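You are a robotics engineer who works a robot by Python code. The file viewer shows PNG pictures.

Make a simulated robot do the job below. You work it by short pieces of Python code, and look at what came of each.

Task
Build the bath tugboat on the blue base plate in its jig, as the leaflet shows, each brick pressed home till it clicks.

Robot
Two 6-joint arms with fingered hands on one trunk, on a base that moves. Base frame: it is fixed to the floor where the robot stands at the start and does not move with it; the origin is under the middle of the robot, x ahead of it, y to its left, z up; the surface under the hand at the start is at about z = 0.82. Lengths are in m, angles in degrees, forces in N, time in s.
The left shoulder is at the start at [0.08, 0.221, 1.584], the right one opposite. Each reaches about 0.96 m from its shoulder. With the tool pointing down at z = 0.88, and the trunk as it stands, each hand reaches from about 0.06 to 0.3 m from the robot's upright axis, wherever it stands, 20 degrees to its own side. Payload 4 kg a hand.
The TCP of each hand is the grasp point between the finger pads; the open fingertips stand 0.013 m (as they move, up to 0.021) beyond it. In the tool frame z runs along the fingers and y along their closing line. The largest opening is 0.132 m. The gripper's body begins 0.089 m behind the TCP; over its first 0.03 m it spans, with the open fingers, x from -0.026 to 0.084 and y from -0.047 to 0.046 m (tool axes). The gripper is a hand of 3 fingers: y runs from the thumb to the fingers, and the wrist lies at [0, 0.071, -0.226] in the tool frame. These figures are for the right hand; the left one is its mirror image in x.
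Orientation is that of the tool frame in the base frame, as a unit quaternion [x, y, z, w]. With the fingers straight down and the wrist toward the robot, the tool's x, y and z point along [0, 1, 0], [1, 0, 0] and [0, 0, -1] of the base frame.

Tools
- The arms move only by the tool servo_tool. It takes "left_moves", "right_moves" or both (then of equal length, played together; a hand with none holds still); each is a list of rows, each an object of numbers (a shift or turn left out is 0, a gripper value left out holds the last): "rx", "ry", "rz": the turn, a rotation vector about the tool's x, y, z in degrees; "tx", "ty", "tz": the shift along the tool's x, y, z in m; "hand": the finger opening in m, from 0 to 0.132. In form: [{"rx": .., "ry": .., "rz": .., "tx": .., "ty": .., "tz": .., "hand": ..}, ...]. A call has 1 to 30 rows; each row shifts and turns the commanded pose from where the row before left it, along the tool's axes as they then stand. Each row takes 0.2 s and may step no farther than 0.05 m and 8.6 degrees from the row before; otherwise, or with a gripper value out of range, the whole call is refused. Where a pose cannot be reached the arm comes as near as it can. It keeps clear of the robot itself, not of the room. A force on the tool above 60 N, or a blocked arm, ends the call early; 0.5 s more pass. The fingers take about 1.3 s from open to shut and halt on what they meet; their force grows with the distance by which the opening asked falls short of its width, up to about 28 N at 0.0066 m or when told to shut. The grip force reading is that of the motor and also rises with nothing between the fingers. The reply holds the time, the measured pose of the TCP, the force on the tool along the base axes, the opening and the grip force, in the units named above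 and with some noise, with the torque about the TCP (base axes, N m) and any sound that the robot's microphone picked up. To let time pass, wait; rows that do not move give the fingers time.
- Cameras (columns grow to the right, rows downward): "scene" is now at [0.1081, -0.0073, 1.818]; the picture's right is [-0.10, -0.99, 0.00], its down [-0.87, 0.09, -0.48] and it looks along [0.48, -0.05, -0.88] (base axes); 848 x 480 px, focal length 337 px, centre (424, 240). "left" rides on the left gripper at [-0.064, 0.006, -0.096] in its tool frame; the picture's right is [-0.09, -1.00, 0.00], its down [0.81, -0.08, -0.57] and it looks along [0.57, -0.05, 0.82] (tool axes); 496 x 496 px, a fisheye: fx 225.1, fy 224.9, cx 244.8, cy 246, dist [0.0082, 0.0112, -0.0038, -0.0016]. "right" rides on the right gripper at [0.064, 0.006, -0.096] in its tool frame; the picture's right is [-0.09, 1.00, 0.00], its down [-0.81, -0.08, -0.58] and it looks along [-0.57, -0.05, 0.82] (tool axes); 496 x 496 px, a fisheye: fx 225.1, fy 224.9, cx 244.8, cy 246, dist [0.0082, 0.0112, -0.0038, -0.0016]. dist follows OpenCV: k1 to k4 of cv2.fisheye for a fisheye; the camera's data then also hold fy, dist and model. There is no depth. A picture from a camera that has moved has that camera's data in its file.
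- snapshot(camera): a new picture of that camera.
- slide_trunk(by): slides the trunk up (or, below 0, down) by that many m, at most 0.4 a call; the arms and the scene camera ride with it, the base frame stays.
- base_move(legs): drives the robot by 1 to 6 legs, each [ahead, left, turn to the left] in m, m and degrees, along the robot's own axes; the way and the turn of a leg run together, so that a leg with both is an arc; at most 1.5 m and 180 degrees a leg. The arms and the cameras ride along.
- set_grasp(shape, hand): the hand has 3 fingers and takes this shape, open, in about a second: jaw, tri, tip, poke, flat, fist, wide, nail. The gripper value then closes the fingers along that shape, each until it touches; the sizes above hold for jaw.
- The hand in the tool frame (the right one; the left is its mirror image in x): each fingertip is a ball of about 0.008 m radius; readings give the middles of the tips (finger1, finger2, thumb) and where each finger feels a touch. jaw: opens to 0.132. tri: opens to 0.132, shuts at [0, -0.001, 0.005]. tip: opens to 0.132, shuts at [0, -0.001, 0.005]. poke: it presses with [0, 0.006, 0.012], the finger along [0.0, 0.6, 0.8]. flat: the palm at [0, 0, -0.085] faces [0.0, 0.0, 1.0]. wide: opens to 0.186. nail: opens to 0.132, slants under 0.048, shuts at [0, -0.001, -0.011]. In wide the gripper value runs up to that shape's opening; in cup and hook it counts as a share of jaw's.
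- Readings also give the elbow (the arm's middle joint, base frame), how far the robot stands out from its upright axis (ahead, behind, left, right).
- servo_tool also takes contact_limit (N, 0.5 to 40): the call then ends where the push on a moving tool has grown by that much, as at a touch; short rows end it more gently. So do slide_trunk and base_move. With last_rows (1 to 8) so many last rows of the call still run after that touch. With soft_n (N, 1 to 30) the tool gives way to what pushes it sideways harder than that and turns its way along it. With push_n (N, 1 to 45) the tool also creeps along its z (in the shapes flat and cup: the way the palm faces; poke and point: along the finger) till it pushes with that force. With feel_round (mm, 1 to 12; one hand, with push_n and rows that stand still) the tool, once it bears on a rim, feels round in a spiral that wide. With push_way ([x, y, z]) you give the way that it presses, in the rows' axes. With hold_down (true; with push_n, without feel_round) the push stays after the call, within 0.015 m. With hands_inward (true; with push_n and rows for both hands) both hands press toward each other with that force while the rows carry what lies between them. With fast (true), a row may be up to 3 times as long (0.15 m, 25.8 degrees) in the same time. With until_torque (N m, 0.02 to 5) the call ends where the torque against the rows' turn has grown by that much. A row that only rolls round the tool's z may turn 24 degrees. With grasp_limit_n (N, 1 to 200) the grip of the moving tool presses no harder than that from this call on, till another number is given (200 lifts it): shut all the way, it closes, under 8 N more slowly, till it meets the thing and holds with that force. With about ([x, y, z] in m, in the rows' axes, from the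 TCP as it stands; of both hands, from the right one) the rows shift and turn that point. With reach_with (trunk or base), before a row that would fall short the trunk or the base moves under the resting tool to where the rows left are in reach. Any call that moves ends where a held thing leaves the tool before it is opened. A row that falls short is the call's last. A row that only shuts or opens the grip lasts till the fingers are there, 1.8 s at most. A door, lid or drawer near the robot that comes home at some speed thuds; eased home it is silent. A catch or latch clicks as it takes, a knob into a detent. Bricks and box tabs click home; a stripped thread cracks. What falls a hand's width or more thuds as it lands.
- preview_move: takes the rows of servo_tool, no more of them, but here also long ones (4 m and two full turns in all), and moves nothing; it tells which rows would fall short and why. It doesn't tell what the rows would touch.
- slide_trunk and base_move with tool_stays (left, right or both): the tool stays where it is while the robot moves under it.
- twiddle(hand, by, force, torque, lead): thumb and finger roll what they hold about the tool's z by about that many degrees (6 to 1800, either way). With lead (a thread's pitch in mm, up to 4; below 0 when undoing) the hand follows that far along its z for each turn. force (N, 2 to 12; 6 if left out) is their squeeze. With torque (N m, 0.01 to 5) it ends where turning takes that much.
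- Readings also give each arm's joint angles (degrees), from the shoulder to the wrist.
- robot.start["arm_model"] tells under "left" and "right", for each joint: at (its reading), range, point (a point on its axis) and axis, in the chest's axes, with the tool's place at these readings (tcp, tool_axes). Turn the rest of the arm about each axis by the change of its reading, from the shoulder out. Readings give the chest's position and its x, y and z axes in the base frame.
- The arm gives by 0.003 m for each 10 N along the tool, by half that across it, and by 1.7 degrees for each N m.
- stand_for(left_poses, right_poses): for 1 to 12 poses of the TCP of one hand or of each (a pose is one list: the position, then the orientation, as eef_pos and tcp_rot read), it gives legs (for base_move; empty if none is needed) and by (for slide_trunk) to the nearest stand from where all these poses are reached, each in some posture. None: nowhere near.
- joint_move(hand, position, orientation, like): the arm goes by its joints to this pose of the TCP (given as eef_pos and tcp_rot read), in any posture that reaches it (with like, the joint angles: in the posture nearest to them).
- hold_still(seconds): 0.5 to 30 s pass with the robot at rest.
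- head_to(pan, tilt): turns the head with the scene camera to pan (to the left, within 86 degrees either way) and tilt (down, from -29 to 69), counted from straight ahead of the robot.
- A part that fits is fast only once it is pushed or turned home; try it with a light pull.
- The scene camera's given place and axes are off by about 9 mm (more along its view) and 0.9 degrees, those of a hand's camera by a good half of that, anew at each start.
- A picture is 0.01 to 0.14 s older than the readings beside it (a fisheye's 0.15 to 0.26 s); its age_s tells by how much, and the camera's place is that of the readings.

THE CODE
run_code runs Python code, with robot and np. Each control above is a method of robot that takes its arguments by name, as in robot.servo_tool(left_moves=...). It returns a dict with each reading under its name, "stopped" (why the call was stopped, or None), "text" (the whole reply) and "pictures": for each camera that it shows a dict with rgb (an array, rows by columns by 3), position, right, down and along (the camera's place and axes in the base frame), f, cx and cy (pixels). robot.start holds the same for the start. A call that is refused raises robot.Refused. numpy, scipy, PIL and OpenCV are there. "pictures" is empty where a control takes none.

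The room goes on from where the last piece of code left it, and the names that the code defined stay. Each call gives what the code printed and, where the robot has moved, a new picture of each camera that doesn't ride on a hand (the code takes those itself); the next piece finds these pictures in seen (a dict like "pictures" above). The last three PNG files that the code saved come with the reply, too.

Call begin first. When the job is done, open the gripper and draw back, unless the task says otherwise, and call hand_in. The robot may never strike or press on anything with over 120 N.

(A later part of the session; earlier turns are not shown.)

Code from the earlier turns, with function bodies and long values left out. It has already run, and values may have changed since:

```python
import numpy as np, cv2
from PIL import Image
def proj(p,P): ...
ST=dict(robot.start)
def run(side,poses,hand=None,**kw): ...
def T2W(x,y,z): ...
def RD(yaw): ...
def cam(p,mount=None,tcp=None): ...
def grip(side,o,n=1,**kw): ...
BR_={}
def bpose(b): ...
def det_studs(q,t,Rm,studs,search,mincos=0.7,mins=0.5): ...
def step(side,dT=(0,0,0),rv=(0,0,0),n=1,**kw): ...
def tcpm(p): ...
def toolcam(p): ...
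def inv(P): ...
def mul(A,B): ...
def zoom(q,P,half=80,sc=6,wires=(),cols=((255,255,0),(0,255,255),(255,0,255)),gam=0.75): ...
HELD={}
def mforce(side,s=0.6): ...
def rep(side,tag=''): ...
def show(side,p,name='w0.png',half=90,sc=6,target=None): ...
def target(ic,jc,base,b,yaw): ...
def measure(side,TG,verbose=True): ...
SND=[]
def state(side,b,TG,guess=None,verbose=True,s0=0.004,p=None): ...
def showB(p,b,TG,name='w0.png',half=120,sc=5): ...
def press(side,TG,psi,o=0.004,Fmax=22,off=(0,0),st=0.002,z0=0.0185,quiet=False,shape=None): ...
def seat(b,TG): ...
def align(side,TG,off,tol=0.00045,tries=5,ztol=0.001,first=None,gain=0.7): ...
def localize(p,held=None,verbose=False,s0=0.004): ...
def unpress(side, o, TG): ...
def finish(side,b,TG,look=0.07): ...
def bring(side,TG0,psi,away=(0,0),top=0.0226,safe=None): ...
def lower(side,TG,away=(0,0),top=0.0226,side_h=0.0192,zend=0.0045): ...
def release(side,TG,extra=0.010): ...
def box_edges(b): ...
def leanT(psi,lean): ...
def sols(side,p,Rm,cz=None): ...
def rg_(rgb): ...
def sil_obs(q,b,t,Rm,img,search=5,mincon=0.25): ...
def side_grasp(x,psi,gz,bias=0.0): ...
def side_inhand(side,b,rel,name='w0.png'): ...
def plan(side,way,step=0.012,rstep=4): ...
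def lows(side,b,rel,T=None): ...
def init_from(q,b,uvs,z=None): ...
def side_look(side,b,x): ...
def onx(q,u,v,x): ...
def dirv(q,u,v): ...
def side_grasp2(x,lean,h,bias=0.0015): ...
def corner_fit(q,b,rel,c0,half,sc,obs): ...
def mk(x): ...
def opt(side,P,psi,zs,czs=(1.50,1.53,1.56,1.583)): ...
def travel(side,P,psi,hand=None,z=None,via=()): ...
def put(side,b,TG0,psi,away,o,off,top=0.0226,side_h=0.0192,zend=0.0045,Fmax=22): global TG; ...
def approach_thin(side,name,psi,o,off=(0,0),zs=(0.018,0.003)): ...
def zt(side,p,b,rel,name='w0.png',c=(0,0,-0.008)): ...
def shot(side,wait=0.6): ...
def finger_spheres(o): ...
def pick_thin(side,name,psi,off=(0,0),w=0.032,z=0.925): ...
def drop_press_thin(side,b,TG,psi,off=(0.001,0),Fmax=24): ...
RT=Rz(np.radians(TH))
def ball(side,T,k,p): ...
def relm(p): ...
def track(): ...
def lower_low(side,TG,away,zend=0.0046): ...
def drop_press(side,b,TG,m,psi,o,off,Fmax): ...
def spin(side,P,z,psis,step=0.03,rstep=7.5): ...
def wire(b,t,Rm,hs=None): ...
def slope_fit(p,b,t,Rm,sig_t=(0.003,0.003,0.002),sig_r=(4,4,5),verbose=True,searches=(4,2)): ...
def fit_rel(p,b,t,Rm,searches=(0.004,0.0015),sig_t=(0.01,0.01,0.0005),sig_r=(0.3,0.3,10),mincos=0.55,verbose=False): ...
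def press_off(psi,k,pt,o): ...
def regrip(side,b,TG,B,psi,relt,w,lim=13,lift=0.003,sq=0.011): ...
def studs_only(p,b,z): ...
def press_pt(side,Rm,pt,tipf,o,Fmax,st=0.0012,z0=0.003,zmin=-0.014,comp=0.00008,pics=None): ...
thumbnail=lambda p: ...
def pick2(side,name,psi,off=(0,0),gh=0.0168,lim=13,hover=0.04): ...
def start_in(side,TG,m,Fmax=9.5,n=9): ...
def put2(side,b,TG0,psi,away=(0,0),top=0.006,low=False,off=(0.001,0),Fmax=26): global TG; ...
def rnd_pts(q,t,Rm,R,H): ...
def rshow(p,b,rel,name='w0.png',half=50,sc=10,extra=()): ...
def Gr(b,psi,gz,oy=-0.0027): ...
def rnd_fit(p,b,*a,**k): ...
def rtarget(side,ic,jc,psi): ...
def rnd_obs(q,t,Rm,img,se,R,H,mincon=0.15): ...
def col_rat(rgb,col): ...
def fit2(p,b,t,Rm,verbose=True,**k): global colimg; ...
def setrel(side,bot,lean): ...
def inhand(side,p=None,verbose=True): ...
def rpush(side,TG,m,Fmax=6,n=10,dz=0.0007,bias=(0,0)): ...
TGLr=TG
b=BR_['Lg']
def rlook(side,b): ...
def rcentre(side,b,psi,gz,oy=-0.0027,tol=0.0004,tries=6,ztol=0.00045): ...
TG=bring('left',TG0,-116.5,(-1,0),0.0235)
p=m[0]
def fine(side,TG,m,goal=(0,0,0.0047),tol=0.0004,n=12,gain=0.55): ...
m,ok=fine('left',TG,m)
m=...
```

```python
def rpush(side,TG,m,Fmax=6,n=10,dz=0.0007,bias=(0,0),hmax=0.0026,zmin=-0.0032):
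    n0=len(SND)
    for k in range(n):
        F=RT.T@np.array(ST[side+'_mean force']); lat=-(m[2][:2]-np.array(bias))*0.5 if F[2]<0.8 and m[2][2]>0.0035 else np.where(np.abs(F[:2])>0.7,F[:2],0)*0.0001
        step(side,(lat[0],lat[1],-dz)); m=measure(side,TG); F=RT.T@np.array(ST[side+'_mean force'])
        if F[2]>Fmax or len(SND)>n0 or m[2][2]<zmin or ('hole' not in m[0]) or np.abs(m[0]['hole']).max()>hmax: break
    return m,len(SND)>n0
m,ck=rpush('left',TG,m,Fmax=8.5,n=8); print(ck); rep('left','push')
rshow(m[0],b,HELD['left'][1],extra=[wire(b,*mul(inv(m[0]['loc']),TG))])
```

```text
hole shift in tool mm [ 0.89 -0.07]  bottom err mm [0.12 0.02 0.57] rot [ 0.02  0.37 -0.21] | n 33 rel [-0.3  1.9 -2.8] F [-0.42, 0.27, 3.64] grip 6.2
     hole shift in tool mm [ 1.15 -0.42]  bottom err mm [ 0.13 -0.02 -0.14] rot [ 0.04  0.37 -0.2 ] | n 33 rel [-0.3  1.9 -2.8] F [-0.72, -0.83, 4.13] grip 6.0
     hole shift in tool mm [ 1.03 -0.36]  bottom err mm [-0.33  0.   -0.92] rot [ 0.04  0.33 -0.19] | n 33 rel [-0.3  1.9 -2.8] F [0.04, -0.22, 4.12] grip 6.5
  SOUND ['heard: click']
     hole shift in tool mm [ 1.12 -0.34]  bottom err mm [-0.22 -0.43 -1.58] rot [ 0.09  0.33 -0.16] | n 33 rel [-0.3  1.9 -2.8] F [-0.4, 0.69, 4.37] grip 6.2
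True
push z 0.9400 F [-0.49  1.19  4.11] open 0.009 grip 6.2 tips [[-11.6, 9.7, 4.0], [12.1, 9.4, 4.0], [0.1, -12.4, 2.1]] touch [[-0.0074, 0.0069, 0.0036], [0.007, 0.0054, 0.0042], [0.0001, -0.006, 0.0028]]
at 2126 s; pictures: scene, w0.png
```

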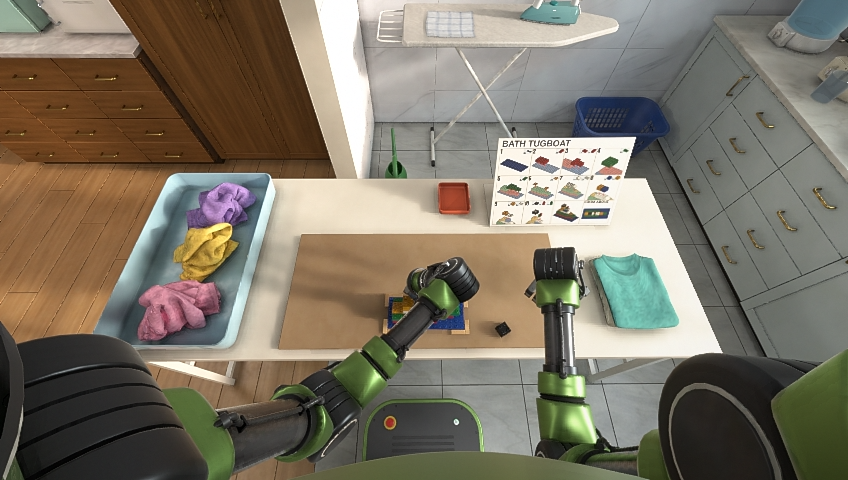

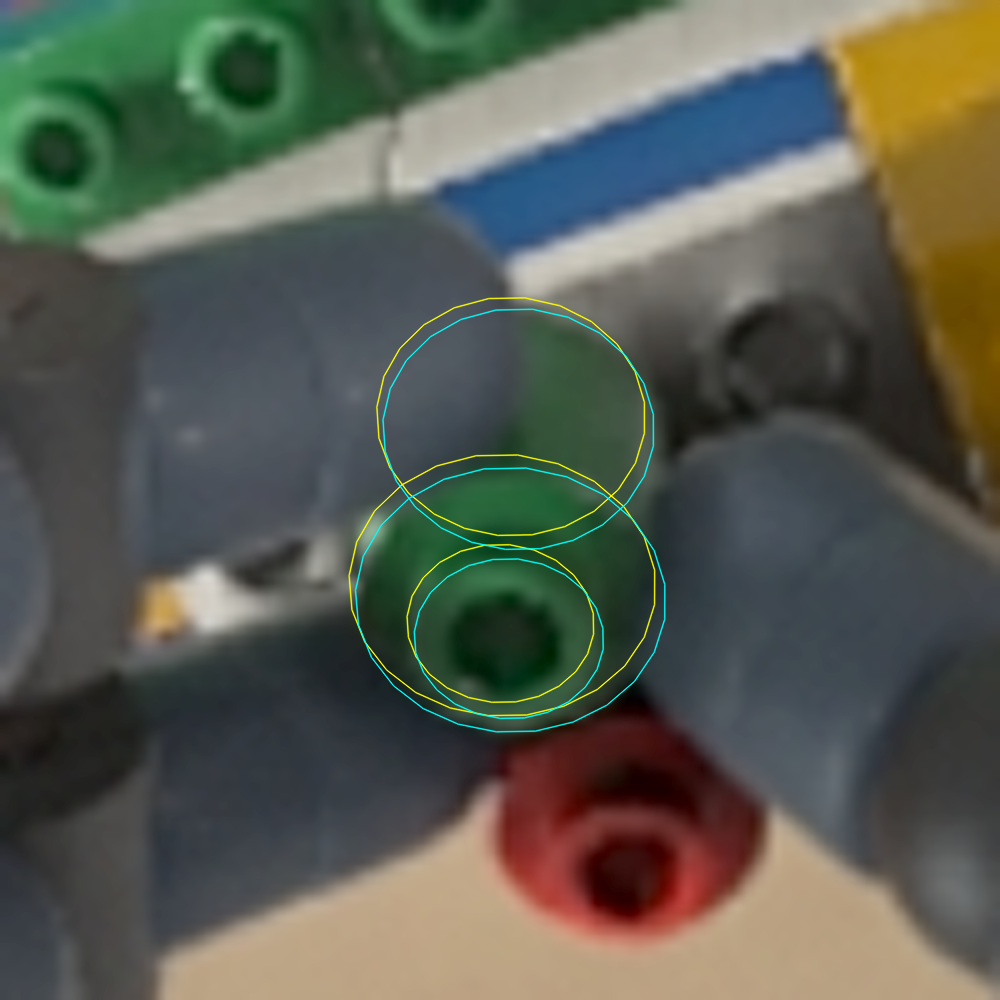

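```python
step('left',(0,0,0.0012),n=2); print(mforce('left',0.5)[0]); n0=len(SND)
grip('left',0.0165,2,grasp_limit_n=13); HELD.pop('left'); print(mforce('left',0.5)[0]); rep('left','open')
step('left',(-0.0003,0,0.003),n=2); print(mforce('left',0.5)[0])
step('left',(0,0,0.012),n=4); grip('left',0.04,1); step('left',(0,0,0.012),n=2)
seat(b,TG); TGLg=TG
p=shot('left'); T=localize(p); q=toolcam(p); W_=[]
for nm,G in (('Lg',TGLg),('Lr',TGLr)):
    r0=mul(inv(T),G); D=det_studs(q,*r0,b['studs'],0.003,0.5,0.4); print(nm,'hole off mm',D[:,5:7]*1000); W_.append(wire(BR_[nm],*r0))
Image.fromarray(zoom(q,r0[0]+[0,0,0.01],70,7,W_)).save('w0.png'); print(SND[n0:])
```

```text
[-0.5   1.2   3.96]
[ 0.12 -0.73 -0.05]
open z 0.9403 F [ 0.05 -0.34  0.22] open 0.0134 grip 0.0 tips [[-12.1, 13.7, 4.4], [11.8, 13.7, 4.3], [0.4, -15.0, 4.2]] touch None
[-0.05 -0.09  0.67]
Lg hole off mm [[ 0.06997896 -0.28334172]]
Lr hole off mm [[-0.07751663  0.11393748]]
[]
at 2136 s; pictures: scene, w0.png
```

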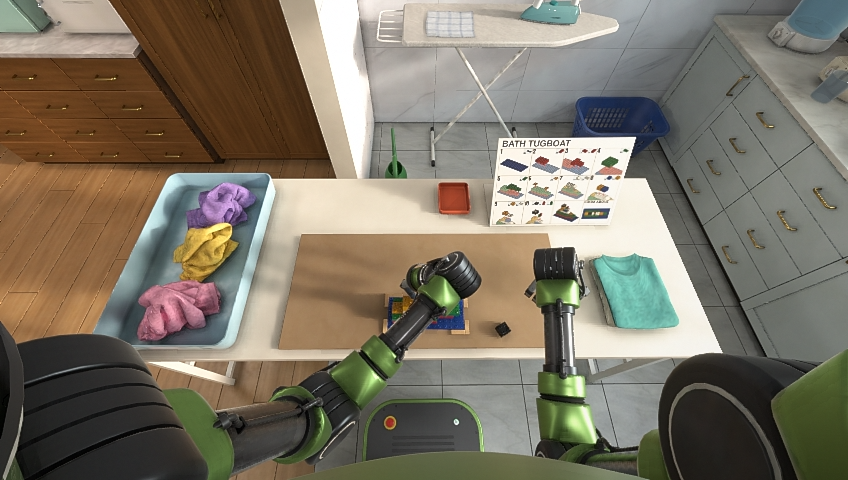

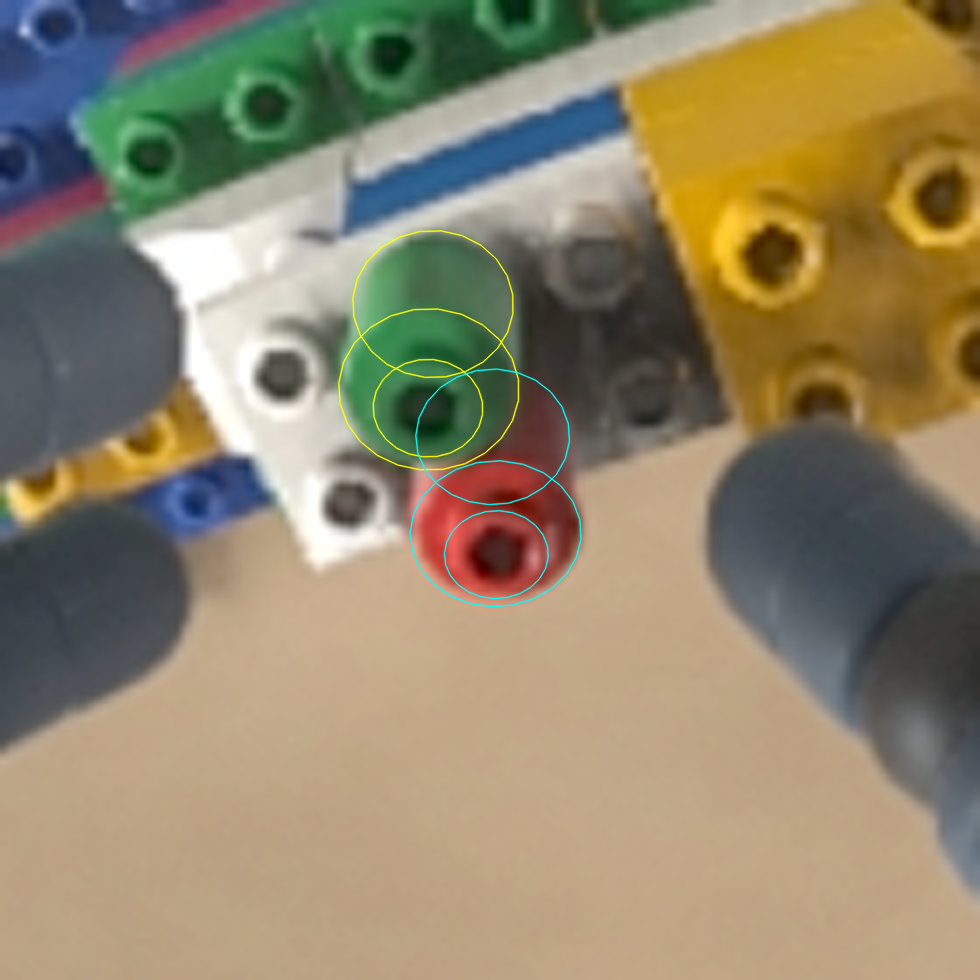

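```python
travel('left',(0.03,0.33),-110,z=1.0)
b=BR_['K']; travel('right',(b['x'],b['y']),120,0.042,z=0.93)
p=pick2('right','K',120,off=(0,0)); show('right',p); print(HELD['right'][1][0]*1000, ST['right_grip_force'])
```

```text
rows 11 min margin 8 max dq 6 q4 min 90 end [   6.   -4.    0.  105.  -35.  -81. -117.]
rows 4 min margin 37 max dq 9 q4 min 105 end [ -12.  -18.    0.  105.  -39.  -77. -101.]
clearance (np.float64(0.08329232163177255), 'G4')
  studs 4 res 0.13 in tool mm [-1.3   0.72 35.04] yaw 0.08 tilt(x,y) [ 0.01 -0.06]
  studs 4 res 0.17 in tool mm [ 0.59 -0.15 15.15] yaw -0.08 tilt(x,y) [-0.23  0.43]
  studs 4 res 0.14 in tool mm [-0.84 -0.79 -7.1 ] yaw -0.11 tilt(x,y) [0.05 0.08]
  studs 4 res 0.13 in tool mm [ 0.14 -0.4  -5.68] yaw -0.16 tilt(x,y) [-0.25 -0.17]
grasp error mm [ 0.17 -0.38  0.12] zseen 0.8560
held z 0.8616 F [-0.35  0.11 -0.18] open 0.028 grip 13.1 tips [[12.0, 21.1, 5.2], [-11.9, 20.5, 4.8], [0.3, -22.6, 3.0]] touch [[0.0115, 0.0149, 0.0055], [-0.0113, 0.0151, 0.0046], [-0.0003, -0.0165, 0.0033]]
  studs 4 res 0.10 in tool mm [ 0.07 -0.35 -7.14] yaw 0.98 tilt(x,y) [-0.92  1.21]
[ 0.0719186  -0.35286599 -7.13829019] 13.0
at 2151 s; pictures: scene, w0.png
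```

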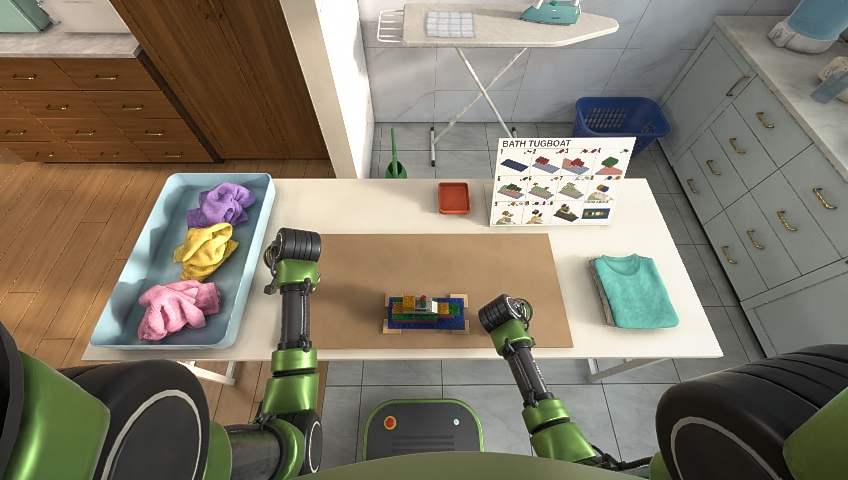

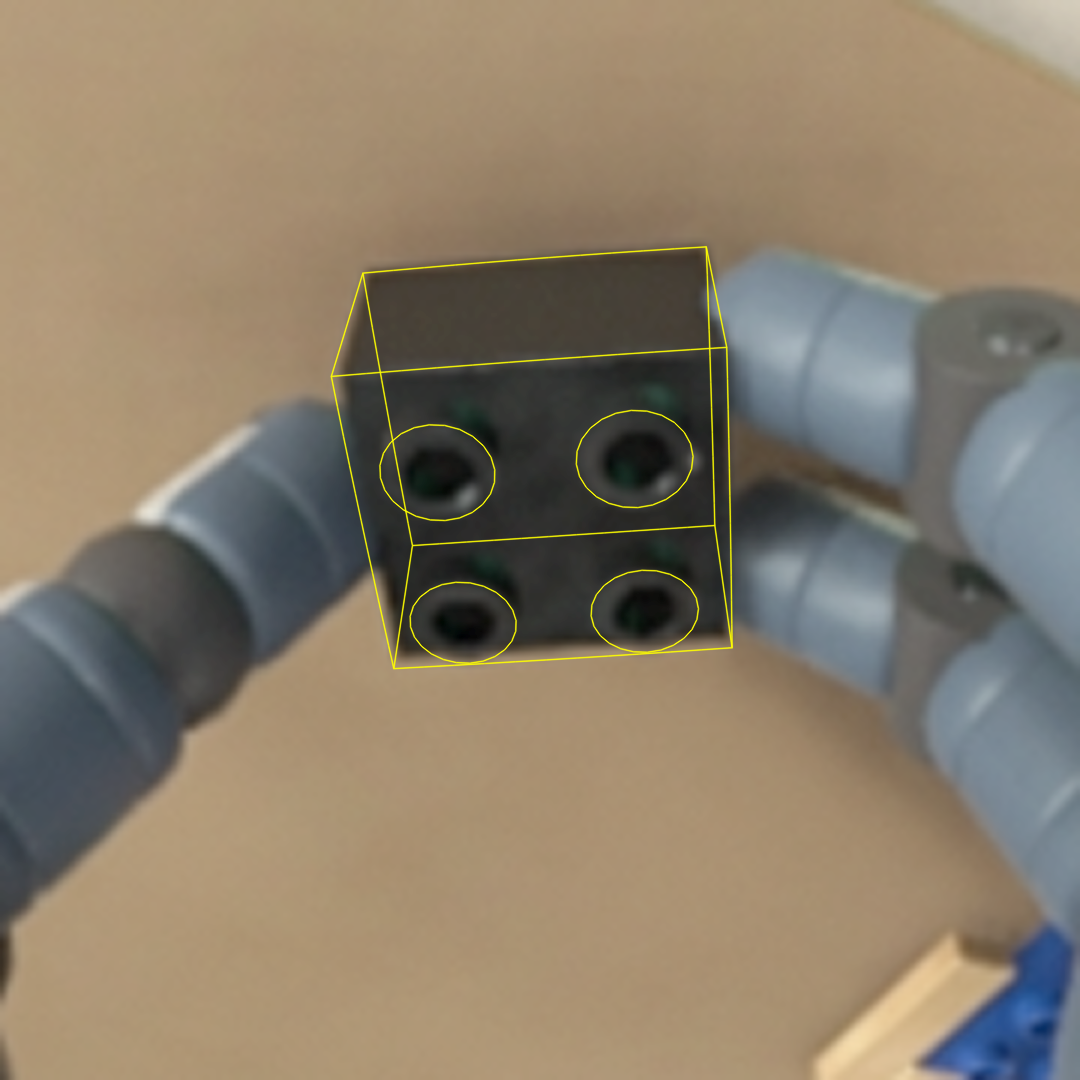

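```python
step('right',(0,0,0.02),n=2); p=inhand('right'); p=inhand('right')
travel('right',(-0.02,-0.12),160,z=0.995)
TG0=target(3.5,2.5,0.096,b,0)
TG=bring('right',TG0,180,(0,0),0.011)
m=lower('right',TG,(0,0),0.006,0.0192,0.005); show('right',m[0],'w1.png',target=TG,half=100,sc=5)
```

```text
studs 4 res 0.09 in tool mm [ 0.22 -0.36 -7.32] yaw 1.45 tilt(x,y) [-0.75  1.65]
  studs 4 res 0.07 in tool mm [ 0.33 -0.49 -7.45] yaw 1.09 tilt(x,y) [-0.39  0.85]
rows 10 min margin 30 max dq 5 q4 min 97 end [ -25.  -16.    0.  114.  -29.  -71. -131.]
  bottom err mm [-0.03 -0.81 21.86] rot [ 0.33 -0.36 -0.59] | n 33 rel [ 0.3 -0.8 -7.6] F [0.11, -0.1, -0.04] grip 12.6
  bottom err mm [-0.94 -0.62 11.75] rot [ 0.23 -0.34 -0.16] | n 34 rel [ 0.4 -0.8 -7.7] F [0.05, 0.06, -0.56] grip 12.7
  bottom err mm [-0.05 -0.08 12.12] rot [ 0.24 -0.3  -0.15] | n 33 rel [ 0.5 -0.8 -7.8] F [-0.42, -0.27, -0.07] grip 12.8
  bottom err mm [0.01 0.82 7.14] rot [ 0.18 -0.36 -0.09] | n 32 rel [ 0.4 -0.8 -7.7] F [-0.1, 0.19, -0.18] grip 13.1
  bottom err mm [ 0.4  -0.11  4.97] rot [ 0.51  0.83 -0.2 ] | n 32 rel [ 0.6 -1.7 -7.6] F [0.3, 0.43, 0.11] grip 13.5
at 2164 s; pictures: scene, w1.png
```

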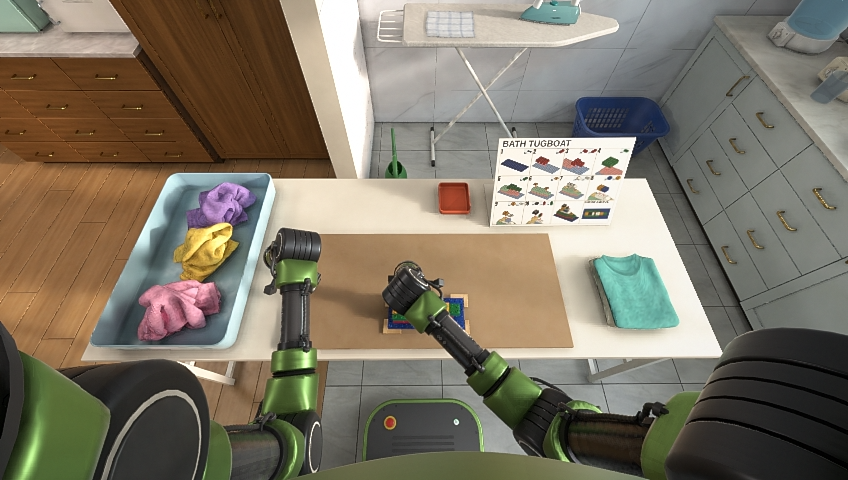

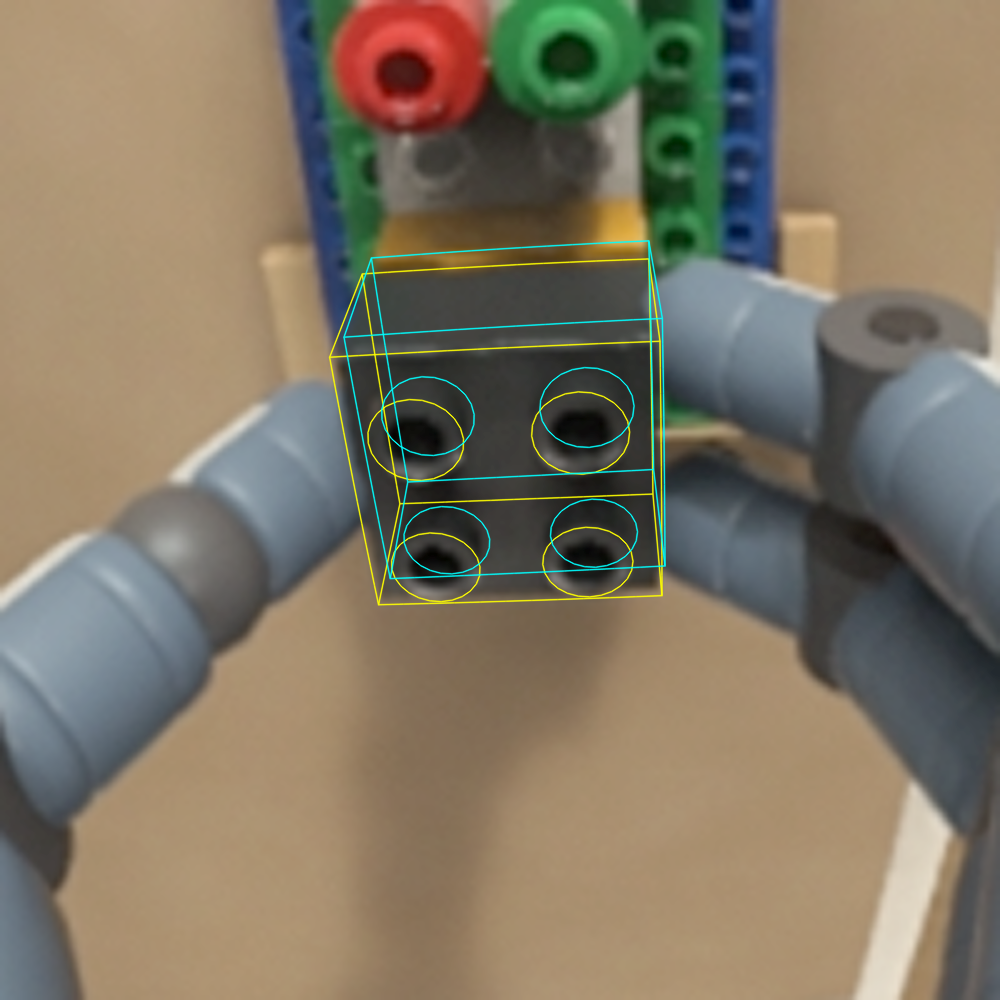

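```python
n0=len(SND)
for k in range(10):
    F=RT.T@np.array(ST['right_mean force']); lat=-m[2][:2]*0.4 if F[2]<1.0 else np.where(np.abs(F[:2])>0.8,F[:2],0)*0.0001
    step('right',(lat[0],lat[1],-0.0009)); m=measure('right',TG); F=RT.T@np.array(ST['right_mean force'])
    if F[2]>9.5 or len(SND)>n0 or m[2][2]<0.001 or HELD['right'][1][0][2]<-0.0100 or np.abs(m[2][:2]).max()>0.0013: break
show('right',m[0],'w1.png',target=TG,half=100,sc=5); ck0=len(SND)>n0
```

```text
bottom err mm [ 0.45 -0.06  5.06] rot [ 0.49  1.   -0.1 ] | n 32 rel [ 0.6 -1.8 -7.6] F [0.42, 0.15, 0.14] grip 13.2
  bottom err mm [-0.08  0.19  4.36] rot [1.08 1.42 0.18] | n 32 rel [ 0.5 -1.7 -7.8] F [-1.09, 0.5, 1.79] grip 13.1
  bottom err mm [0.04 0.21 4.22] rot [1.23 1.22 0.14] | n 32 rel [ 0.6 -1.7 -8. ] F [-0.92, 1.06, 2.8] grip 13.0
  bottom err mm [-0.08  0.04  4.27] rot [1.03 1.34 0.27] | n 32 rel [ 0.7 -1.6 -8.2] F [-0.42, 0.95, 3.59] grip 12.9
  bottom err mm [0.11 0.12 4.04] rot [0.79 0.93 0.18] | n 32 rel [ 0.5 -1.4 -8.2] F [-0.83, 0.63, 5.29] grip 12.8
  bottom err mm [0.08 0.07 3.73] rot [0.29 0.46 0.02] | n 32 rel [ 0.4 -1.4 -8.3] F [0.18, 0.63, 7.48] grip 13.0
  bottom err mm [ 0.13 -0.03  3.75] rot [0.05 0.54 0.14] | n 32 rel [ 0.5 -1.6 -8.4] F [0.83, 0.51, 8.04] grip 13.4
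  bottom err mm [0.41 0.82 3.07] rot [ 0.75  0.1  -0.08] | n 32 rel [ 0.1 -1.4 -8.3] F [-0.19, -0.07, 10.28] grip 13.0
at 2172 s; pictures: scene, w1.png
```

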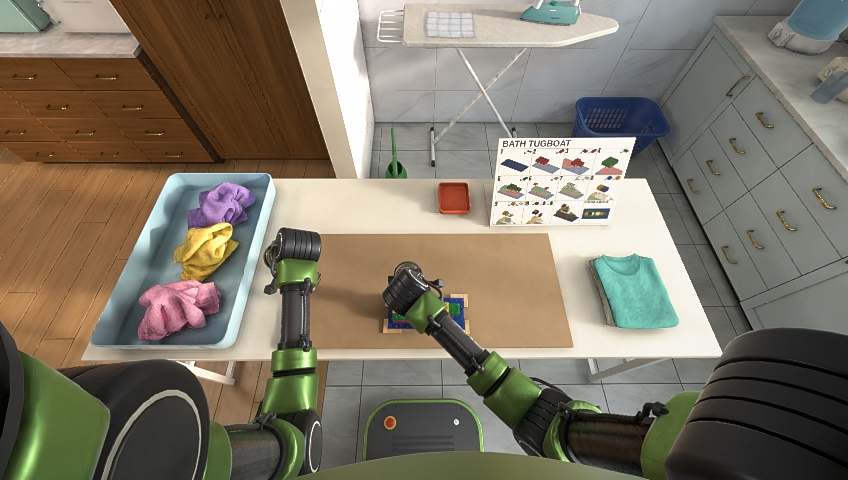

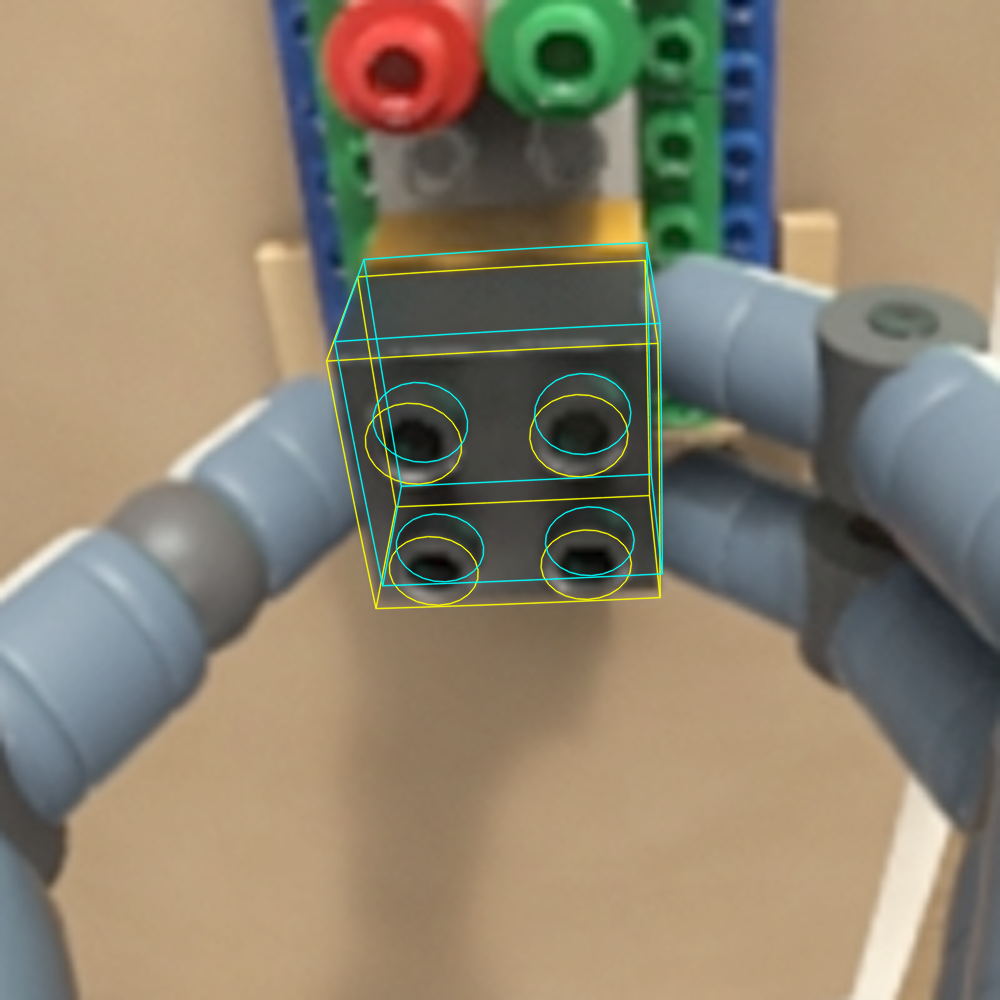

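```python
step('right',(0,0,0.0022),n=2); m=measure('right',TG)
ck,p,e,rv=release('right',TG); print(ck)
p,T,e,rv=state('right',b,TG); showB(p,b,TG)
```

```text
bottom err mm [0.18 0.52 3.13] rot [0.33 0.37 0.02] | n 32 rel [ 0.1 -1.4 -8.1] F [0.51, 0.54, 6.85] grip 12.9
  K top err mm [0.4  0.06 3.63] rot [0.48 0.75 0.07] | studs 4 res 0.04 nloc 32
False
  K top err mm [0.4  0.02 3.7 ] rot [0.04 0.8  0.16] | studs 4 res 0.03 nloc 32
at 2177 s; pictures: scene, w0.png
```

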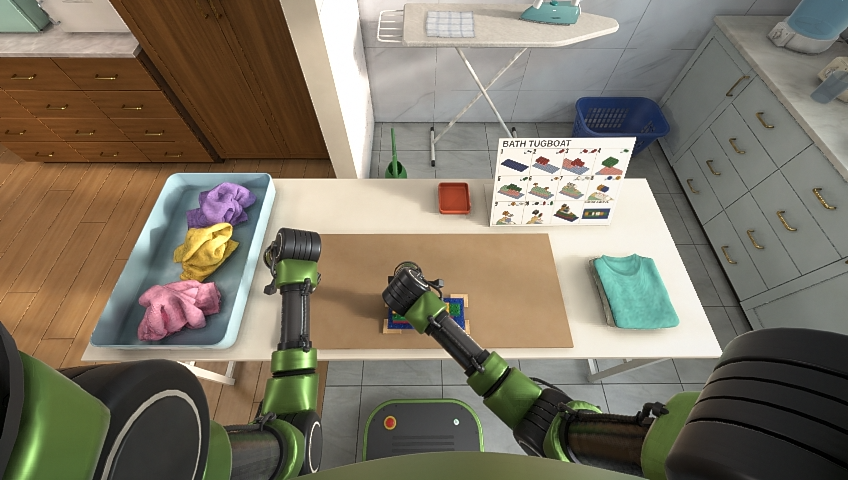

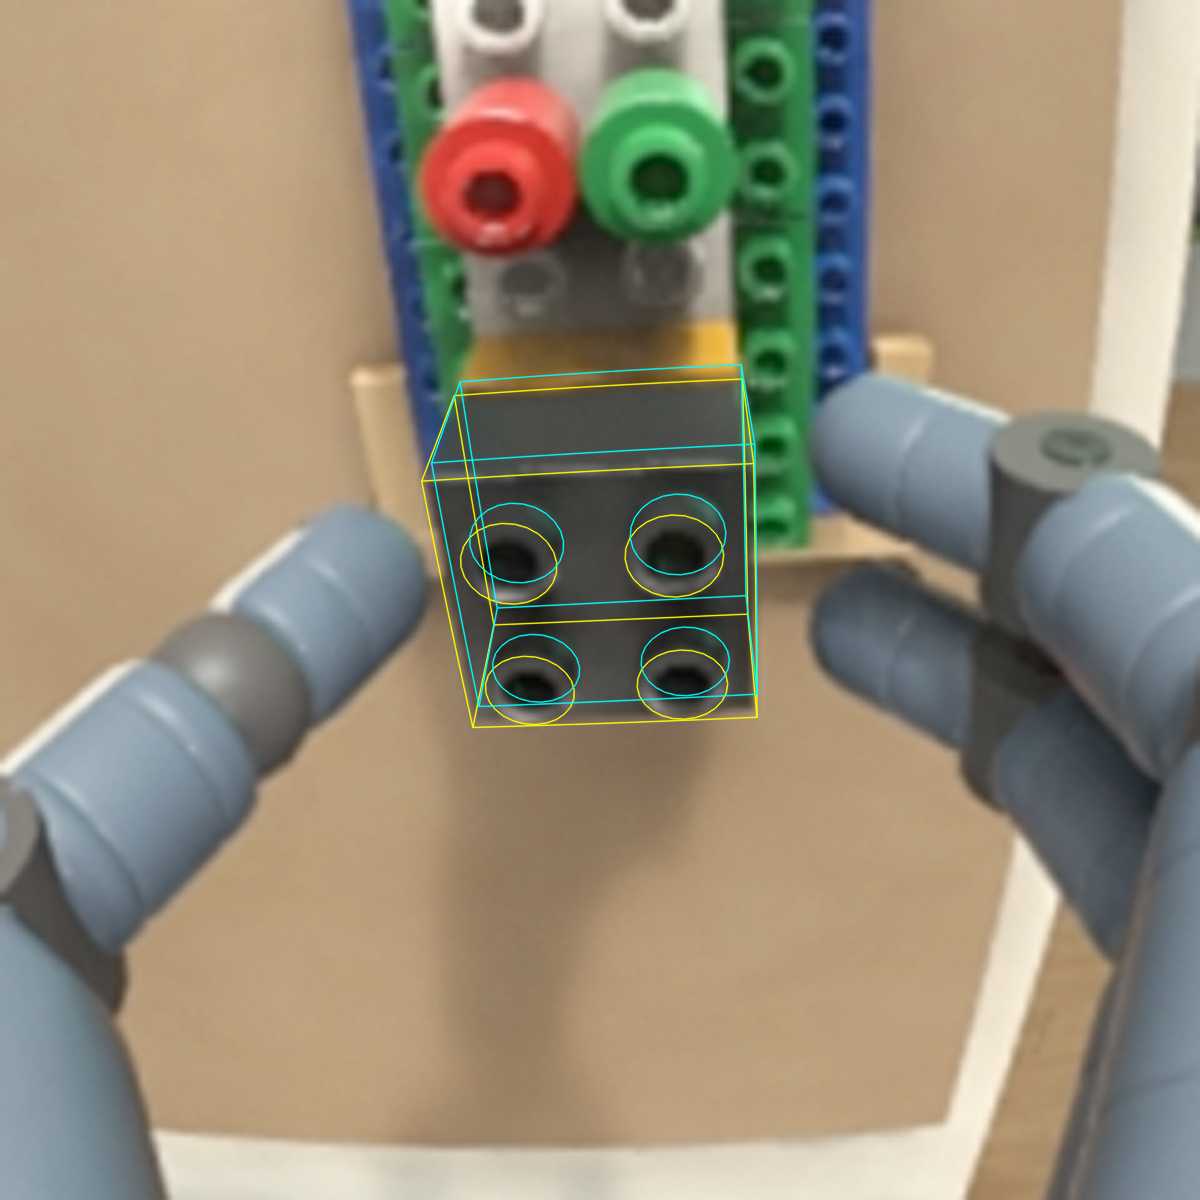

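```python
ck=press('right',TG,180,o=0.004,off=(0.001,0),Fmax=26); print(ck)
unpress('right',0.004,TG); e,rv=finish('right',b,TG)
if ck: seat(b,TG)
print(SND[-2:])
```

```text
z over studs 17.7 F [-0.31 -0.42  1.38] tips z [5.5 5.2 3.7]
  z over studs 16.3 F [-0.69 -1.21  5.79] tips z [4.3 5.2 3.7]
  z over studs 16.3 F [-0.75 -1.37  8.97] tips z [5.5 5.2 3.7]
  z over studs 14.5 F [-2.68 -2.66 10.5 ] tips z [4.7 5.7 3.7]
  z over studs 13.0 F [-3.95 -2.46 11.86] tips z [4.8 5.1 3.7]
  SOUND ['heard: click']
  z over studs 13.3 F [-0.92 -2.31 14.65] tips z [5.  5.4 3.7]
True
  K top err mm [0.15 0.25 0.22] rot [ 0.8  -0.98 -0.47] | studs 4 res 0.10 nloc 41
  plate offset mm [ 0.8  1.2 -0.1]
[(2125.0, ['heard: click']), (2186.7, ['heard: click'])]
at 2193 s; pictures: scene, w0.png
```

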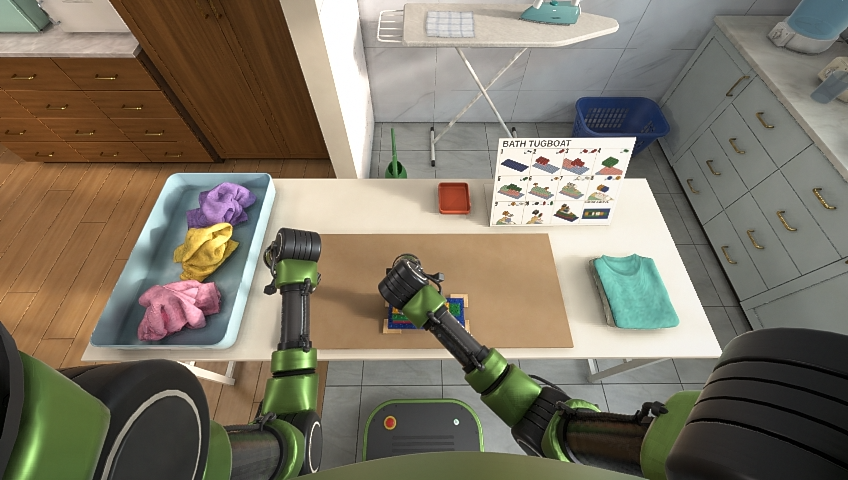

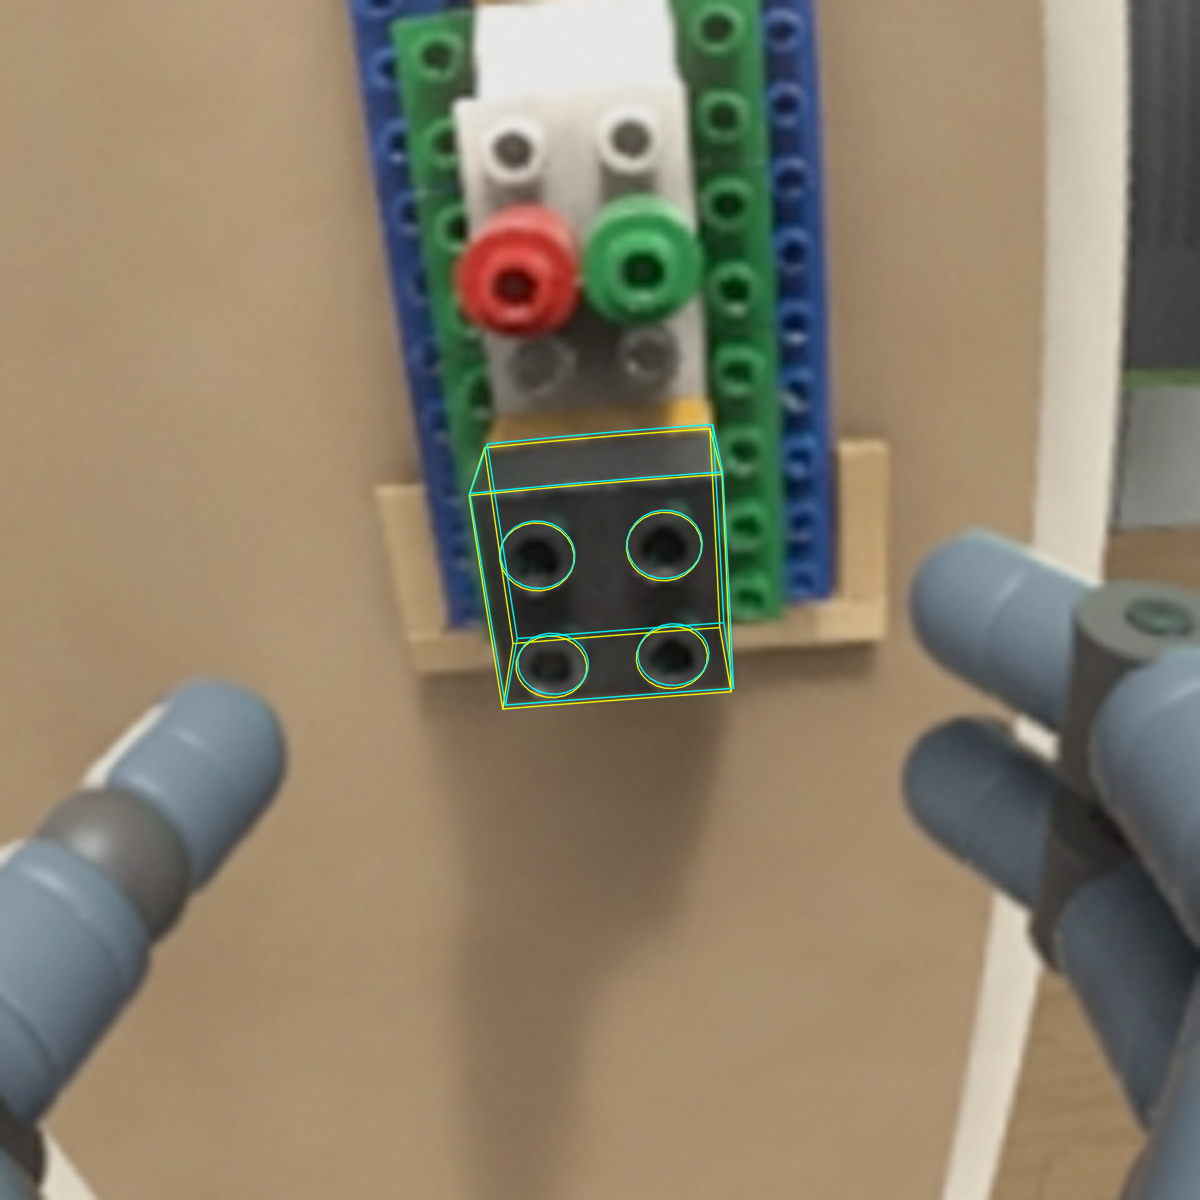

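```python
travel('right',(-0.02,-0.14),150,0.09,z=1.005)
way=[(T2W(-0.11,-0.10,1.0),RD(118)),(T2W(-0.11,-0.04,0.95),RD(112)),(T2W(-0.11,-0.03,0.89),RD(112))]
Pp,mg,dq=plan('right',way,0.03,7); print(mg,dq)
if mg>0 and dq<25:
    run('right',Pp,contact_limit=5); p=shot('right'); pF1=p
    def rect(p,T,C,f=900,W=1200,H=800):
        q=cam(p,tcp=T); z=C-q['position']; z/=np.linalg.norm(z); x=np.cross(z,[0,0,1]); x/=np.linalg.norm(x); y=np.cross(z,x)
        u,v=np.meshgrid(np.arange(W)-W/2,np.arange(H)-H/2); D=z+u[...,None]/f*x+v[...,None]/f*y
        uv=proj(q,q['position']+D.reshape(-1,3)*0.2).reshape(H,W,2).astype(np.float32)
        im=cv2.remap(p['rgb'],uv[...,0],uv[...,1],cv2.INTER_CUBIC); return (255*(im/255.)**0.8).astype(np.uint8)
    Image.fromarray(rect(p,tcpm(p),T2W(0,0.0,0.89))).save('w0.png')
```

```text
rows 7 min margin 31 max dq 5 q4 min 100 end [ -23.  -16.    0.  116.  -32.  -77. -125.]
rows 11 min margin 5 max dq 9 q4 min 90 end [ -51.   -7.    0.   90.  -35. -102.  -61.]
5.28040941509191 8.784772693291231
at 2205 s; pictures: scene, w0.png
```

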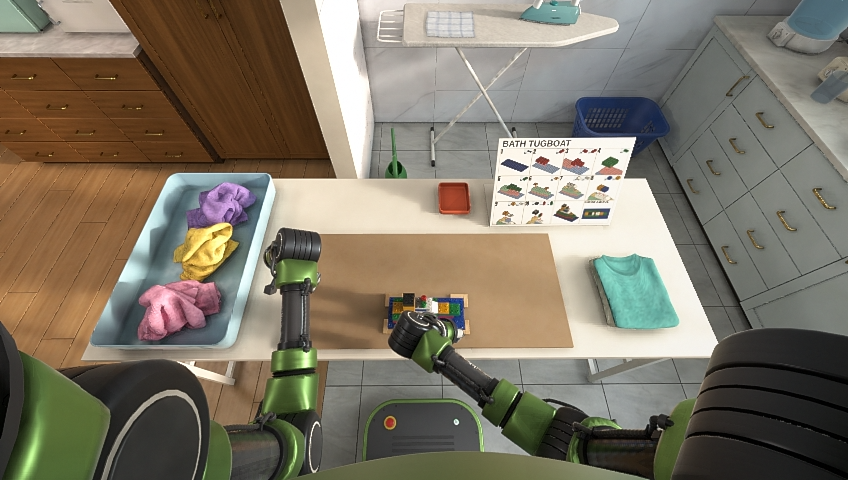

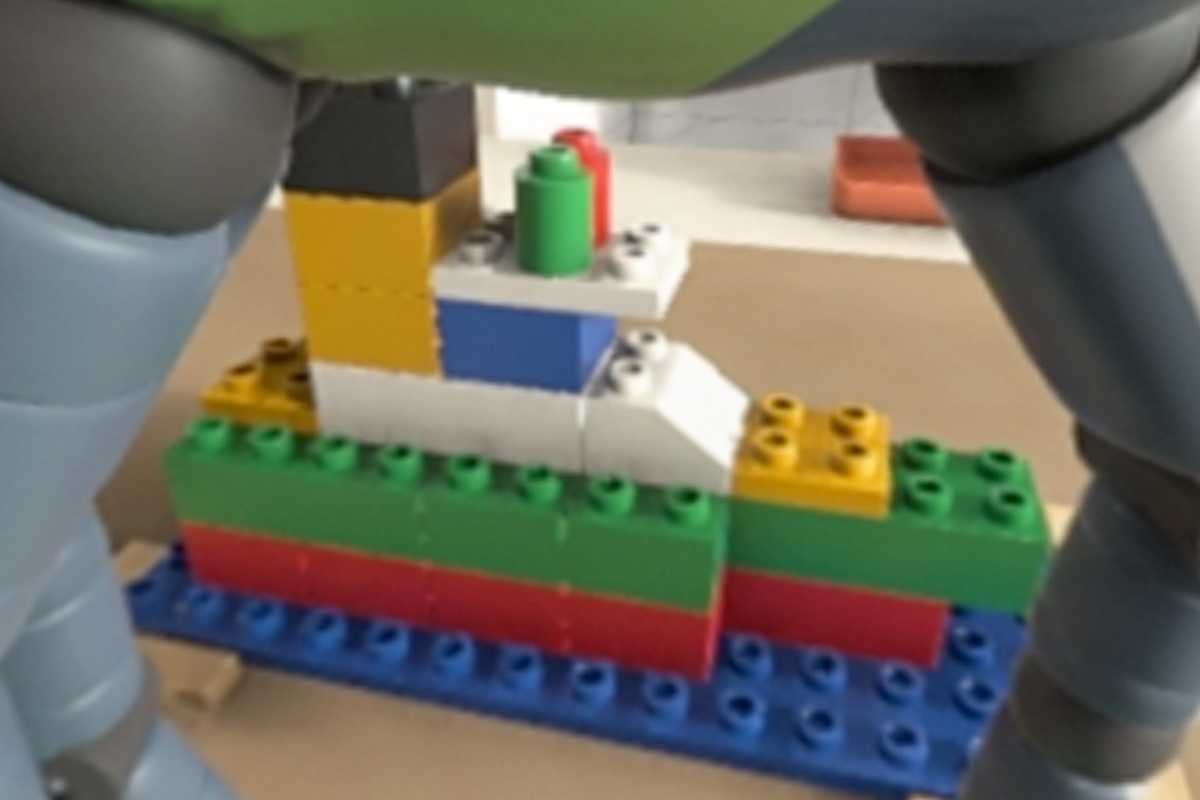

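```python
p=pF1
try: T=localize(p,verbose=True)
except Exception as ex: print(ex); T=tcpm(p)
def rect2(p,T,C,f=1800,W=1200,H=900,wires=()):
    q=cam(p,tcp=T); z=C-q['position']; z/=np.linalg.norm(z); x=np.cross(z,[0,0,1]); x/=np.linalg.norm(x); y=np.cross(z,x)
    u,v=np.meshgrid(np.arange(W)-W/2,np.arange(H)-H/2); D=z+u[...,None]/f*x+v[...,None]/f*y
    uv=proj(q,q['position']+D.reshape(-1,3)*0.2).reshape(H,W,2).astype(np.float32)
    im=cv2.remap(p['rgb'],uv[...,0],uv[...,1],cv2.INTER_CUBIC); im=(255*(im/255.)**0.8).astype(np.uint8)
    for W_ in wires:
        for l in W_:
            d=l-q['position']; w=np.c_[d@x/(d@z)*f+W/2,d@y/(d@z)*f+H/2]; cv2.polylines(im,[(w*16).astype(np.int32)],False,(255,0,255),1,cv2.LINE_AA,4)
    return im
ws=[]
for nm in ('K','Y1','Y2','B','W2','Lg','Lr'):
    bb=BR_[nm]; t,Rm=bpose(bb); ws.append(wire(bb,t,Rm))
Image.fromarray(rect2(p,T,T2W(0,0.02,0.925),wires=ws)).save('w0.png')
Image.fromarray(rect2(p,T,T2W(0,0.02,0.925))).save('w1.png')
print(len([s for s in SND if 'click' in str(s)]),[s for s in SND if 'click' not in str(s)],len(BR_),set(v['on'] for v in BR_.values()))
way=[(T2W(-0.11,-0.04,0.95),RD(112)),(T2W(-0.11,-0.10,1.0),RD(118)),(T2W(-0.03,-0.2,1.01),RD(130)),(T2W(0.0,-0.30,1.02),RD(130))]
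Pp,mg,dq=plan('right',way,0.03,7); run('right',Pp)
```

```text
loc n 6 res 0.08 corr mm [-2.19 -0.05 -0.84] deg [ 0.    0.03 -0.04]
21 [] 21 {'model'}
rows 15 min margin 5 max dq 6 q4 min 90 end [   6.  -14.    0.  117.  -28.  -75. -135.]
at 2209 s; pictures: scene, w0.png, w1.png
```

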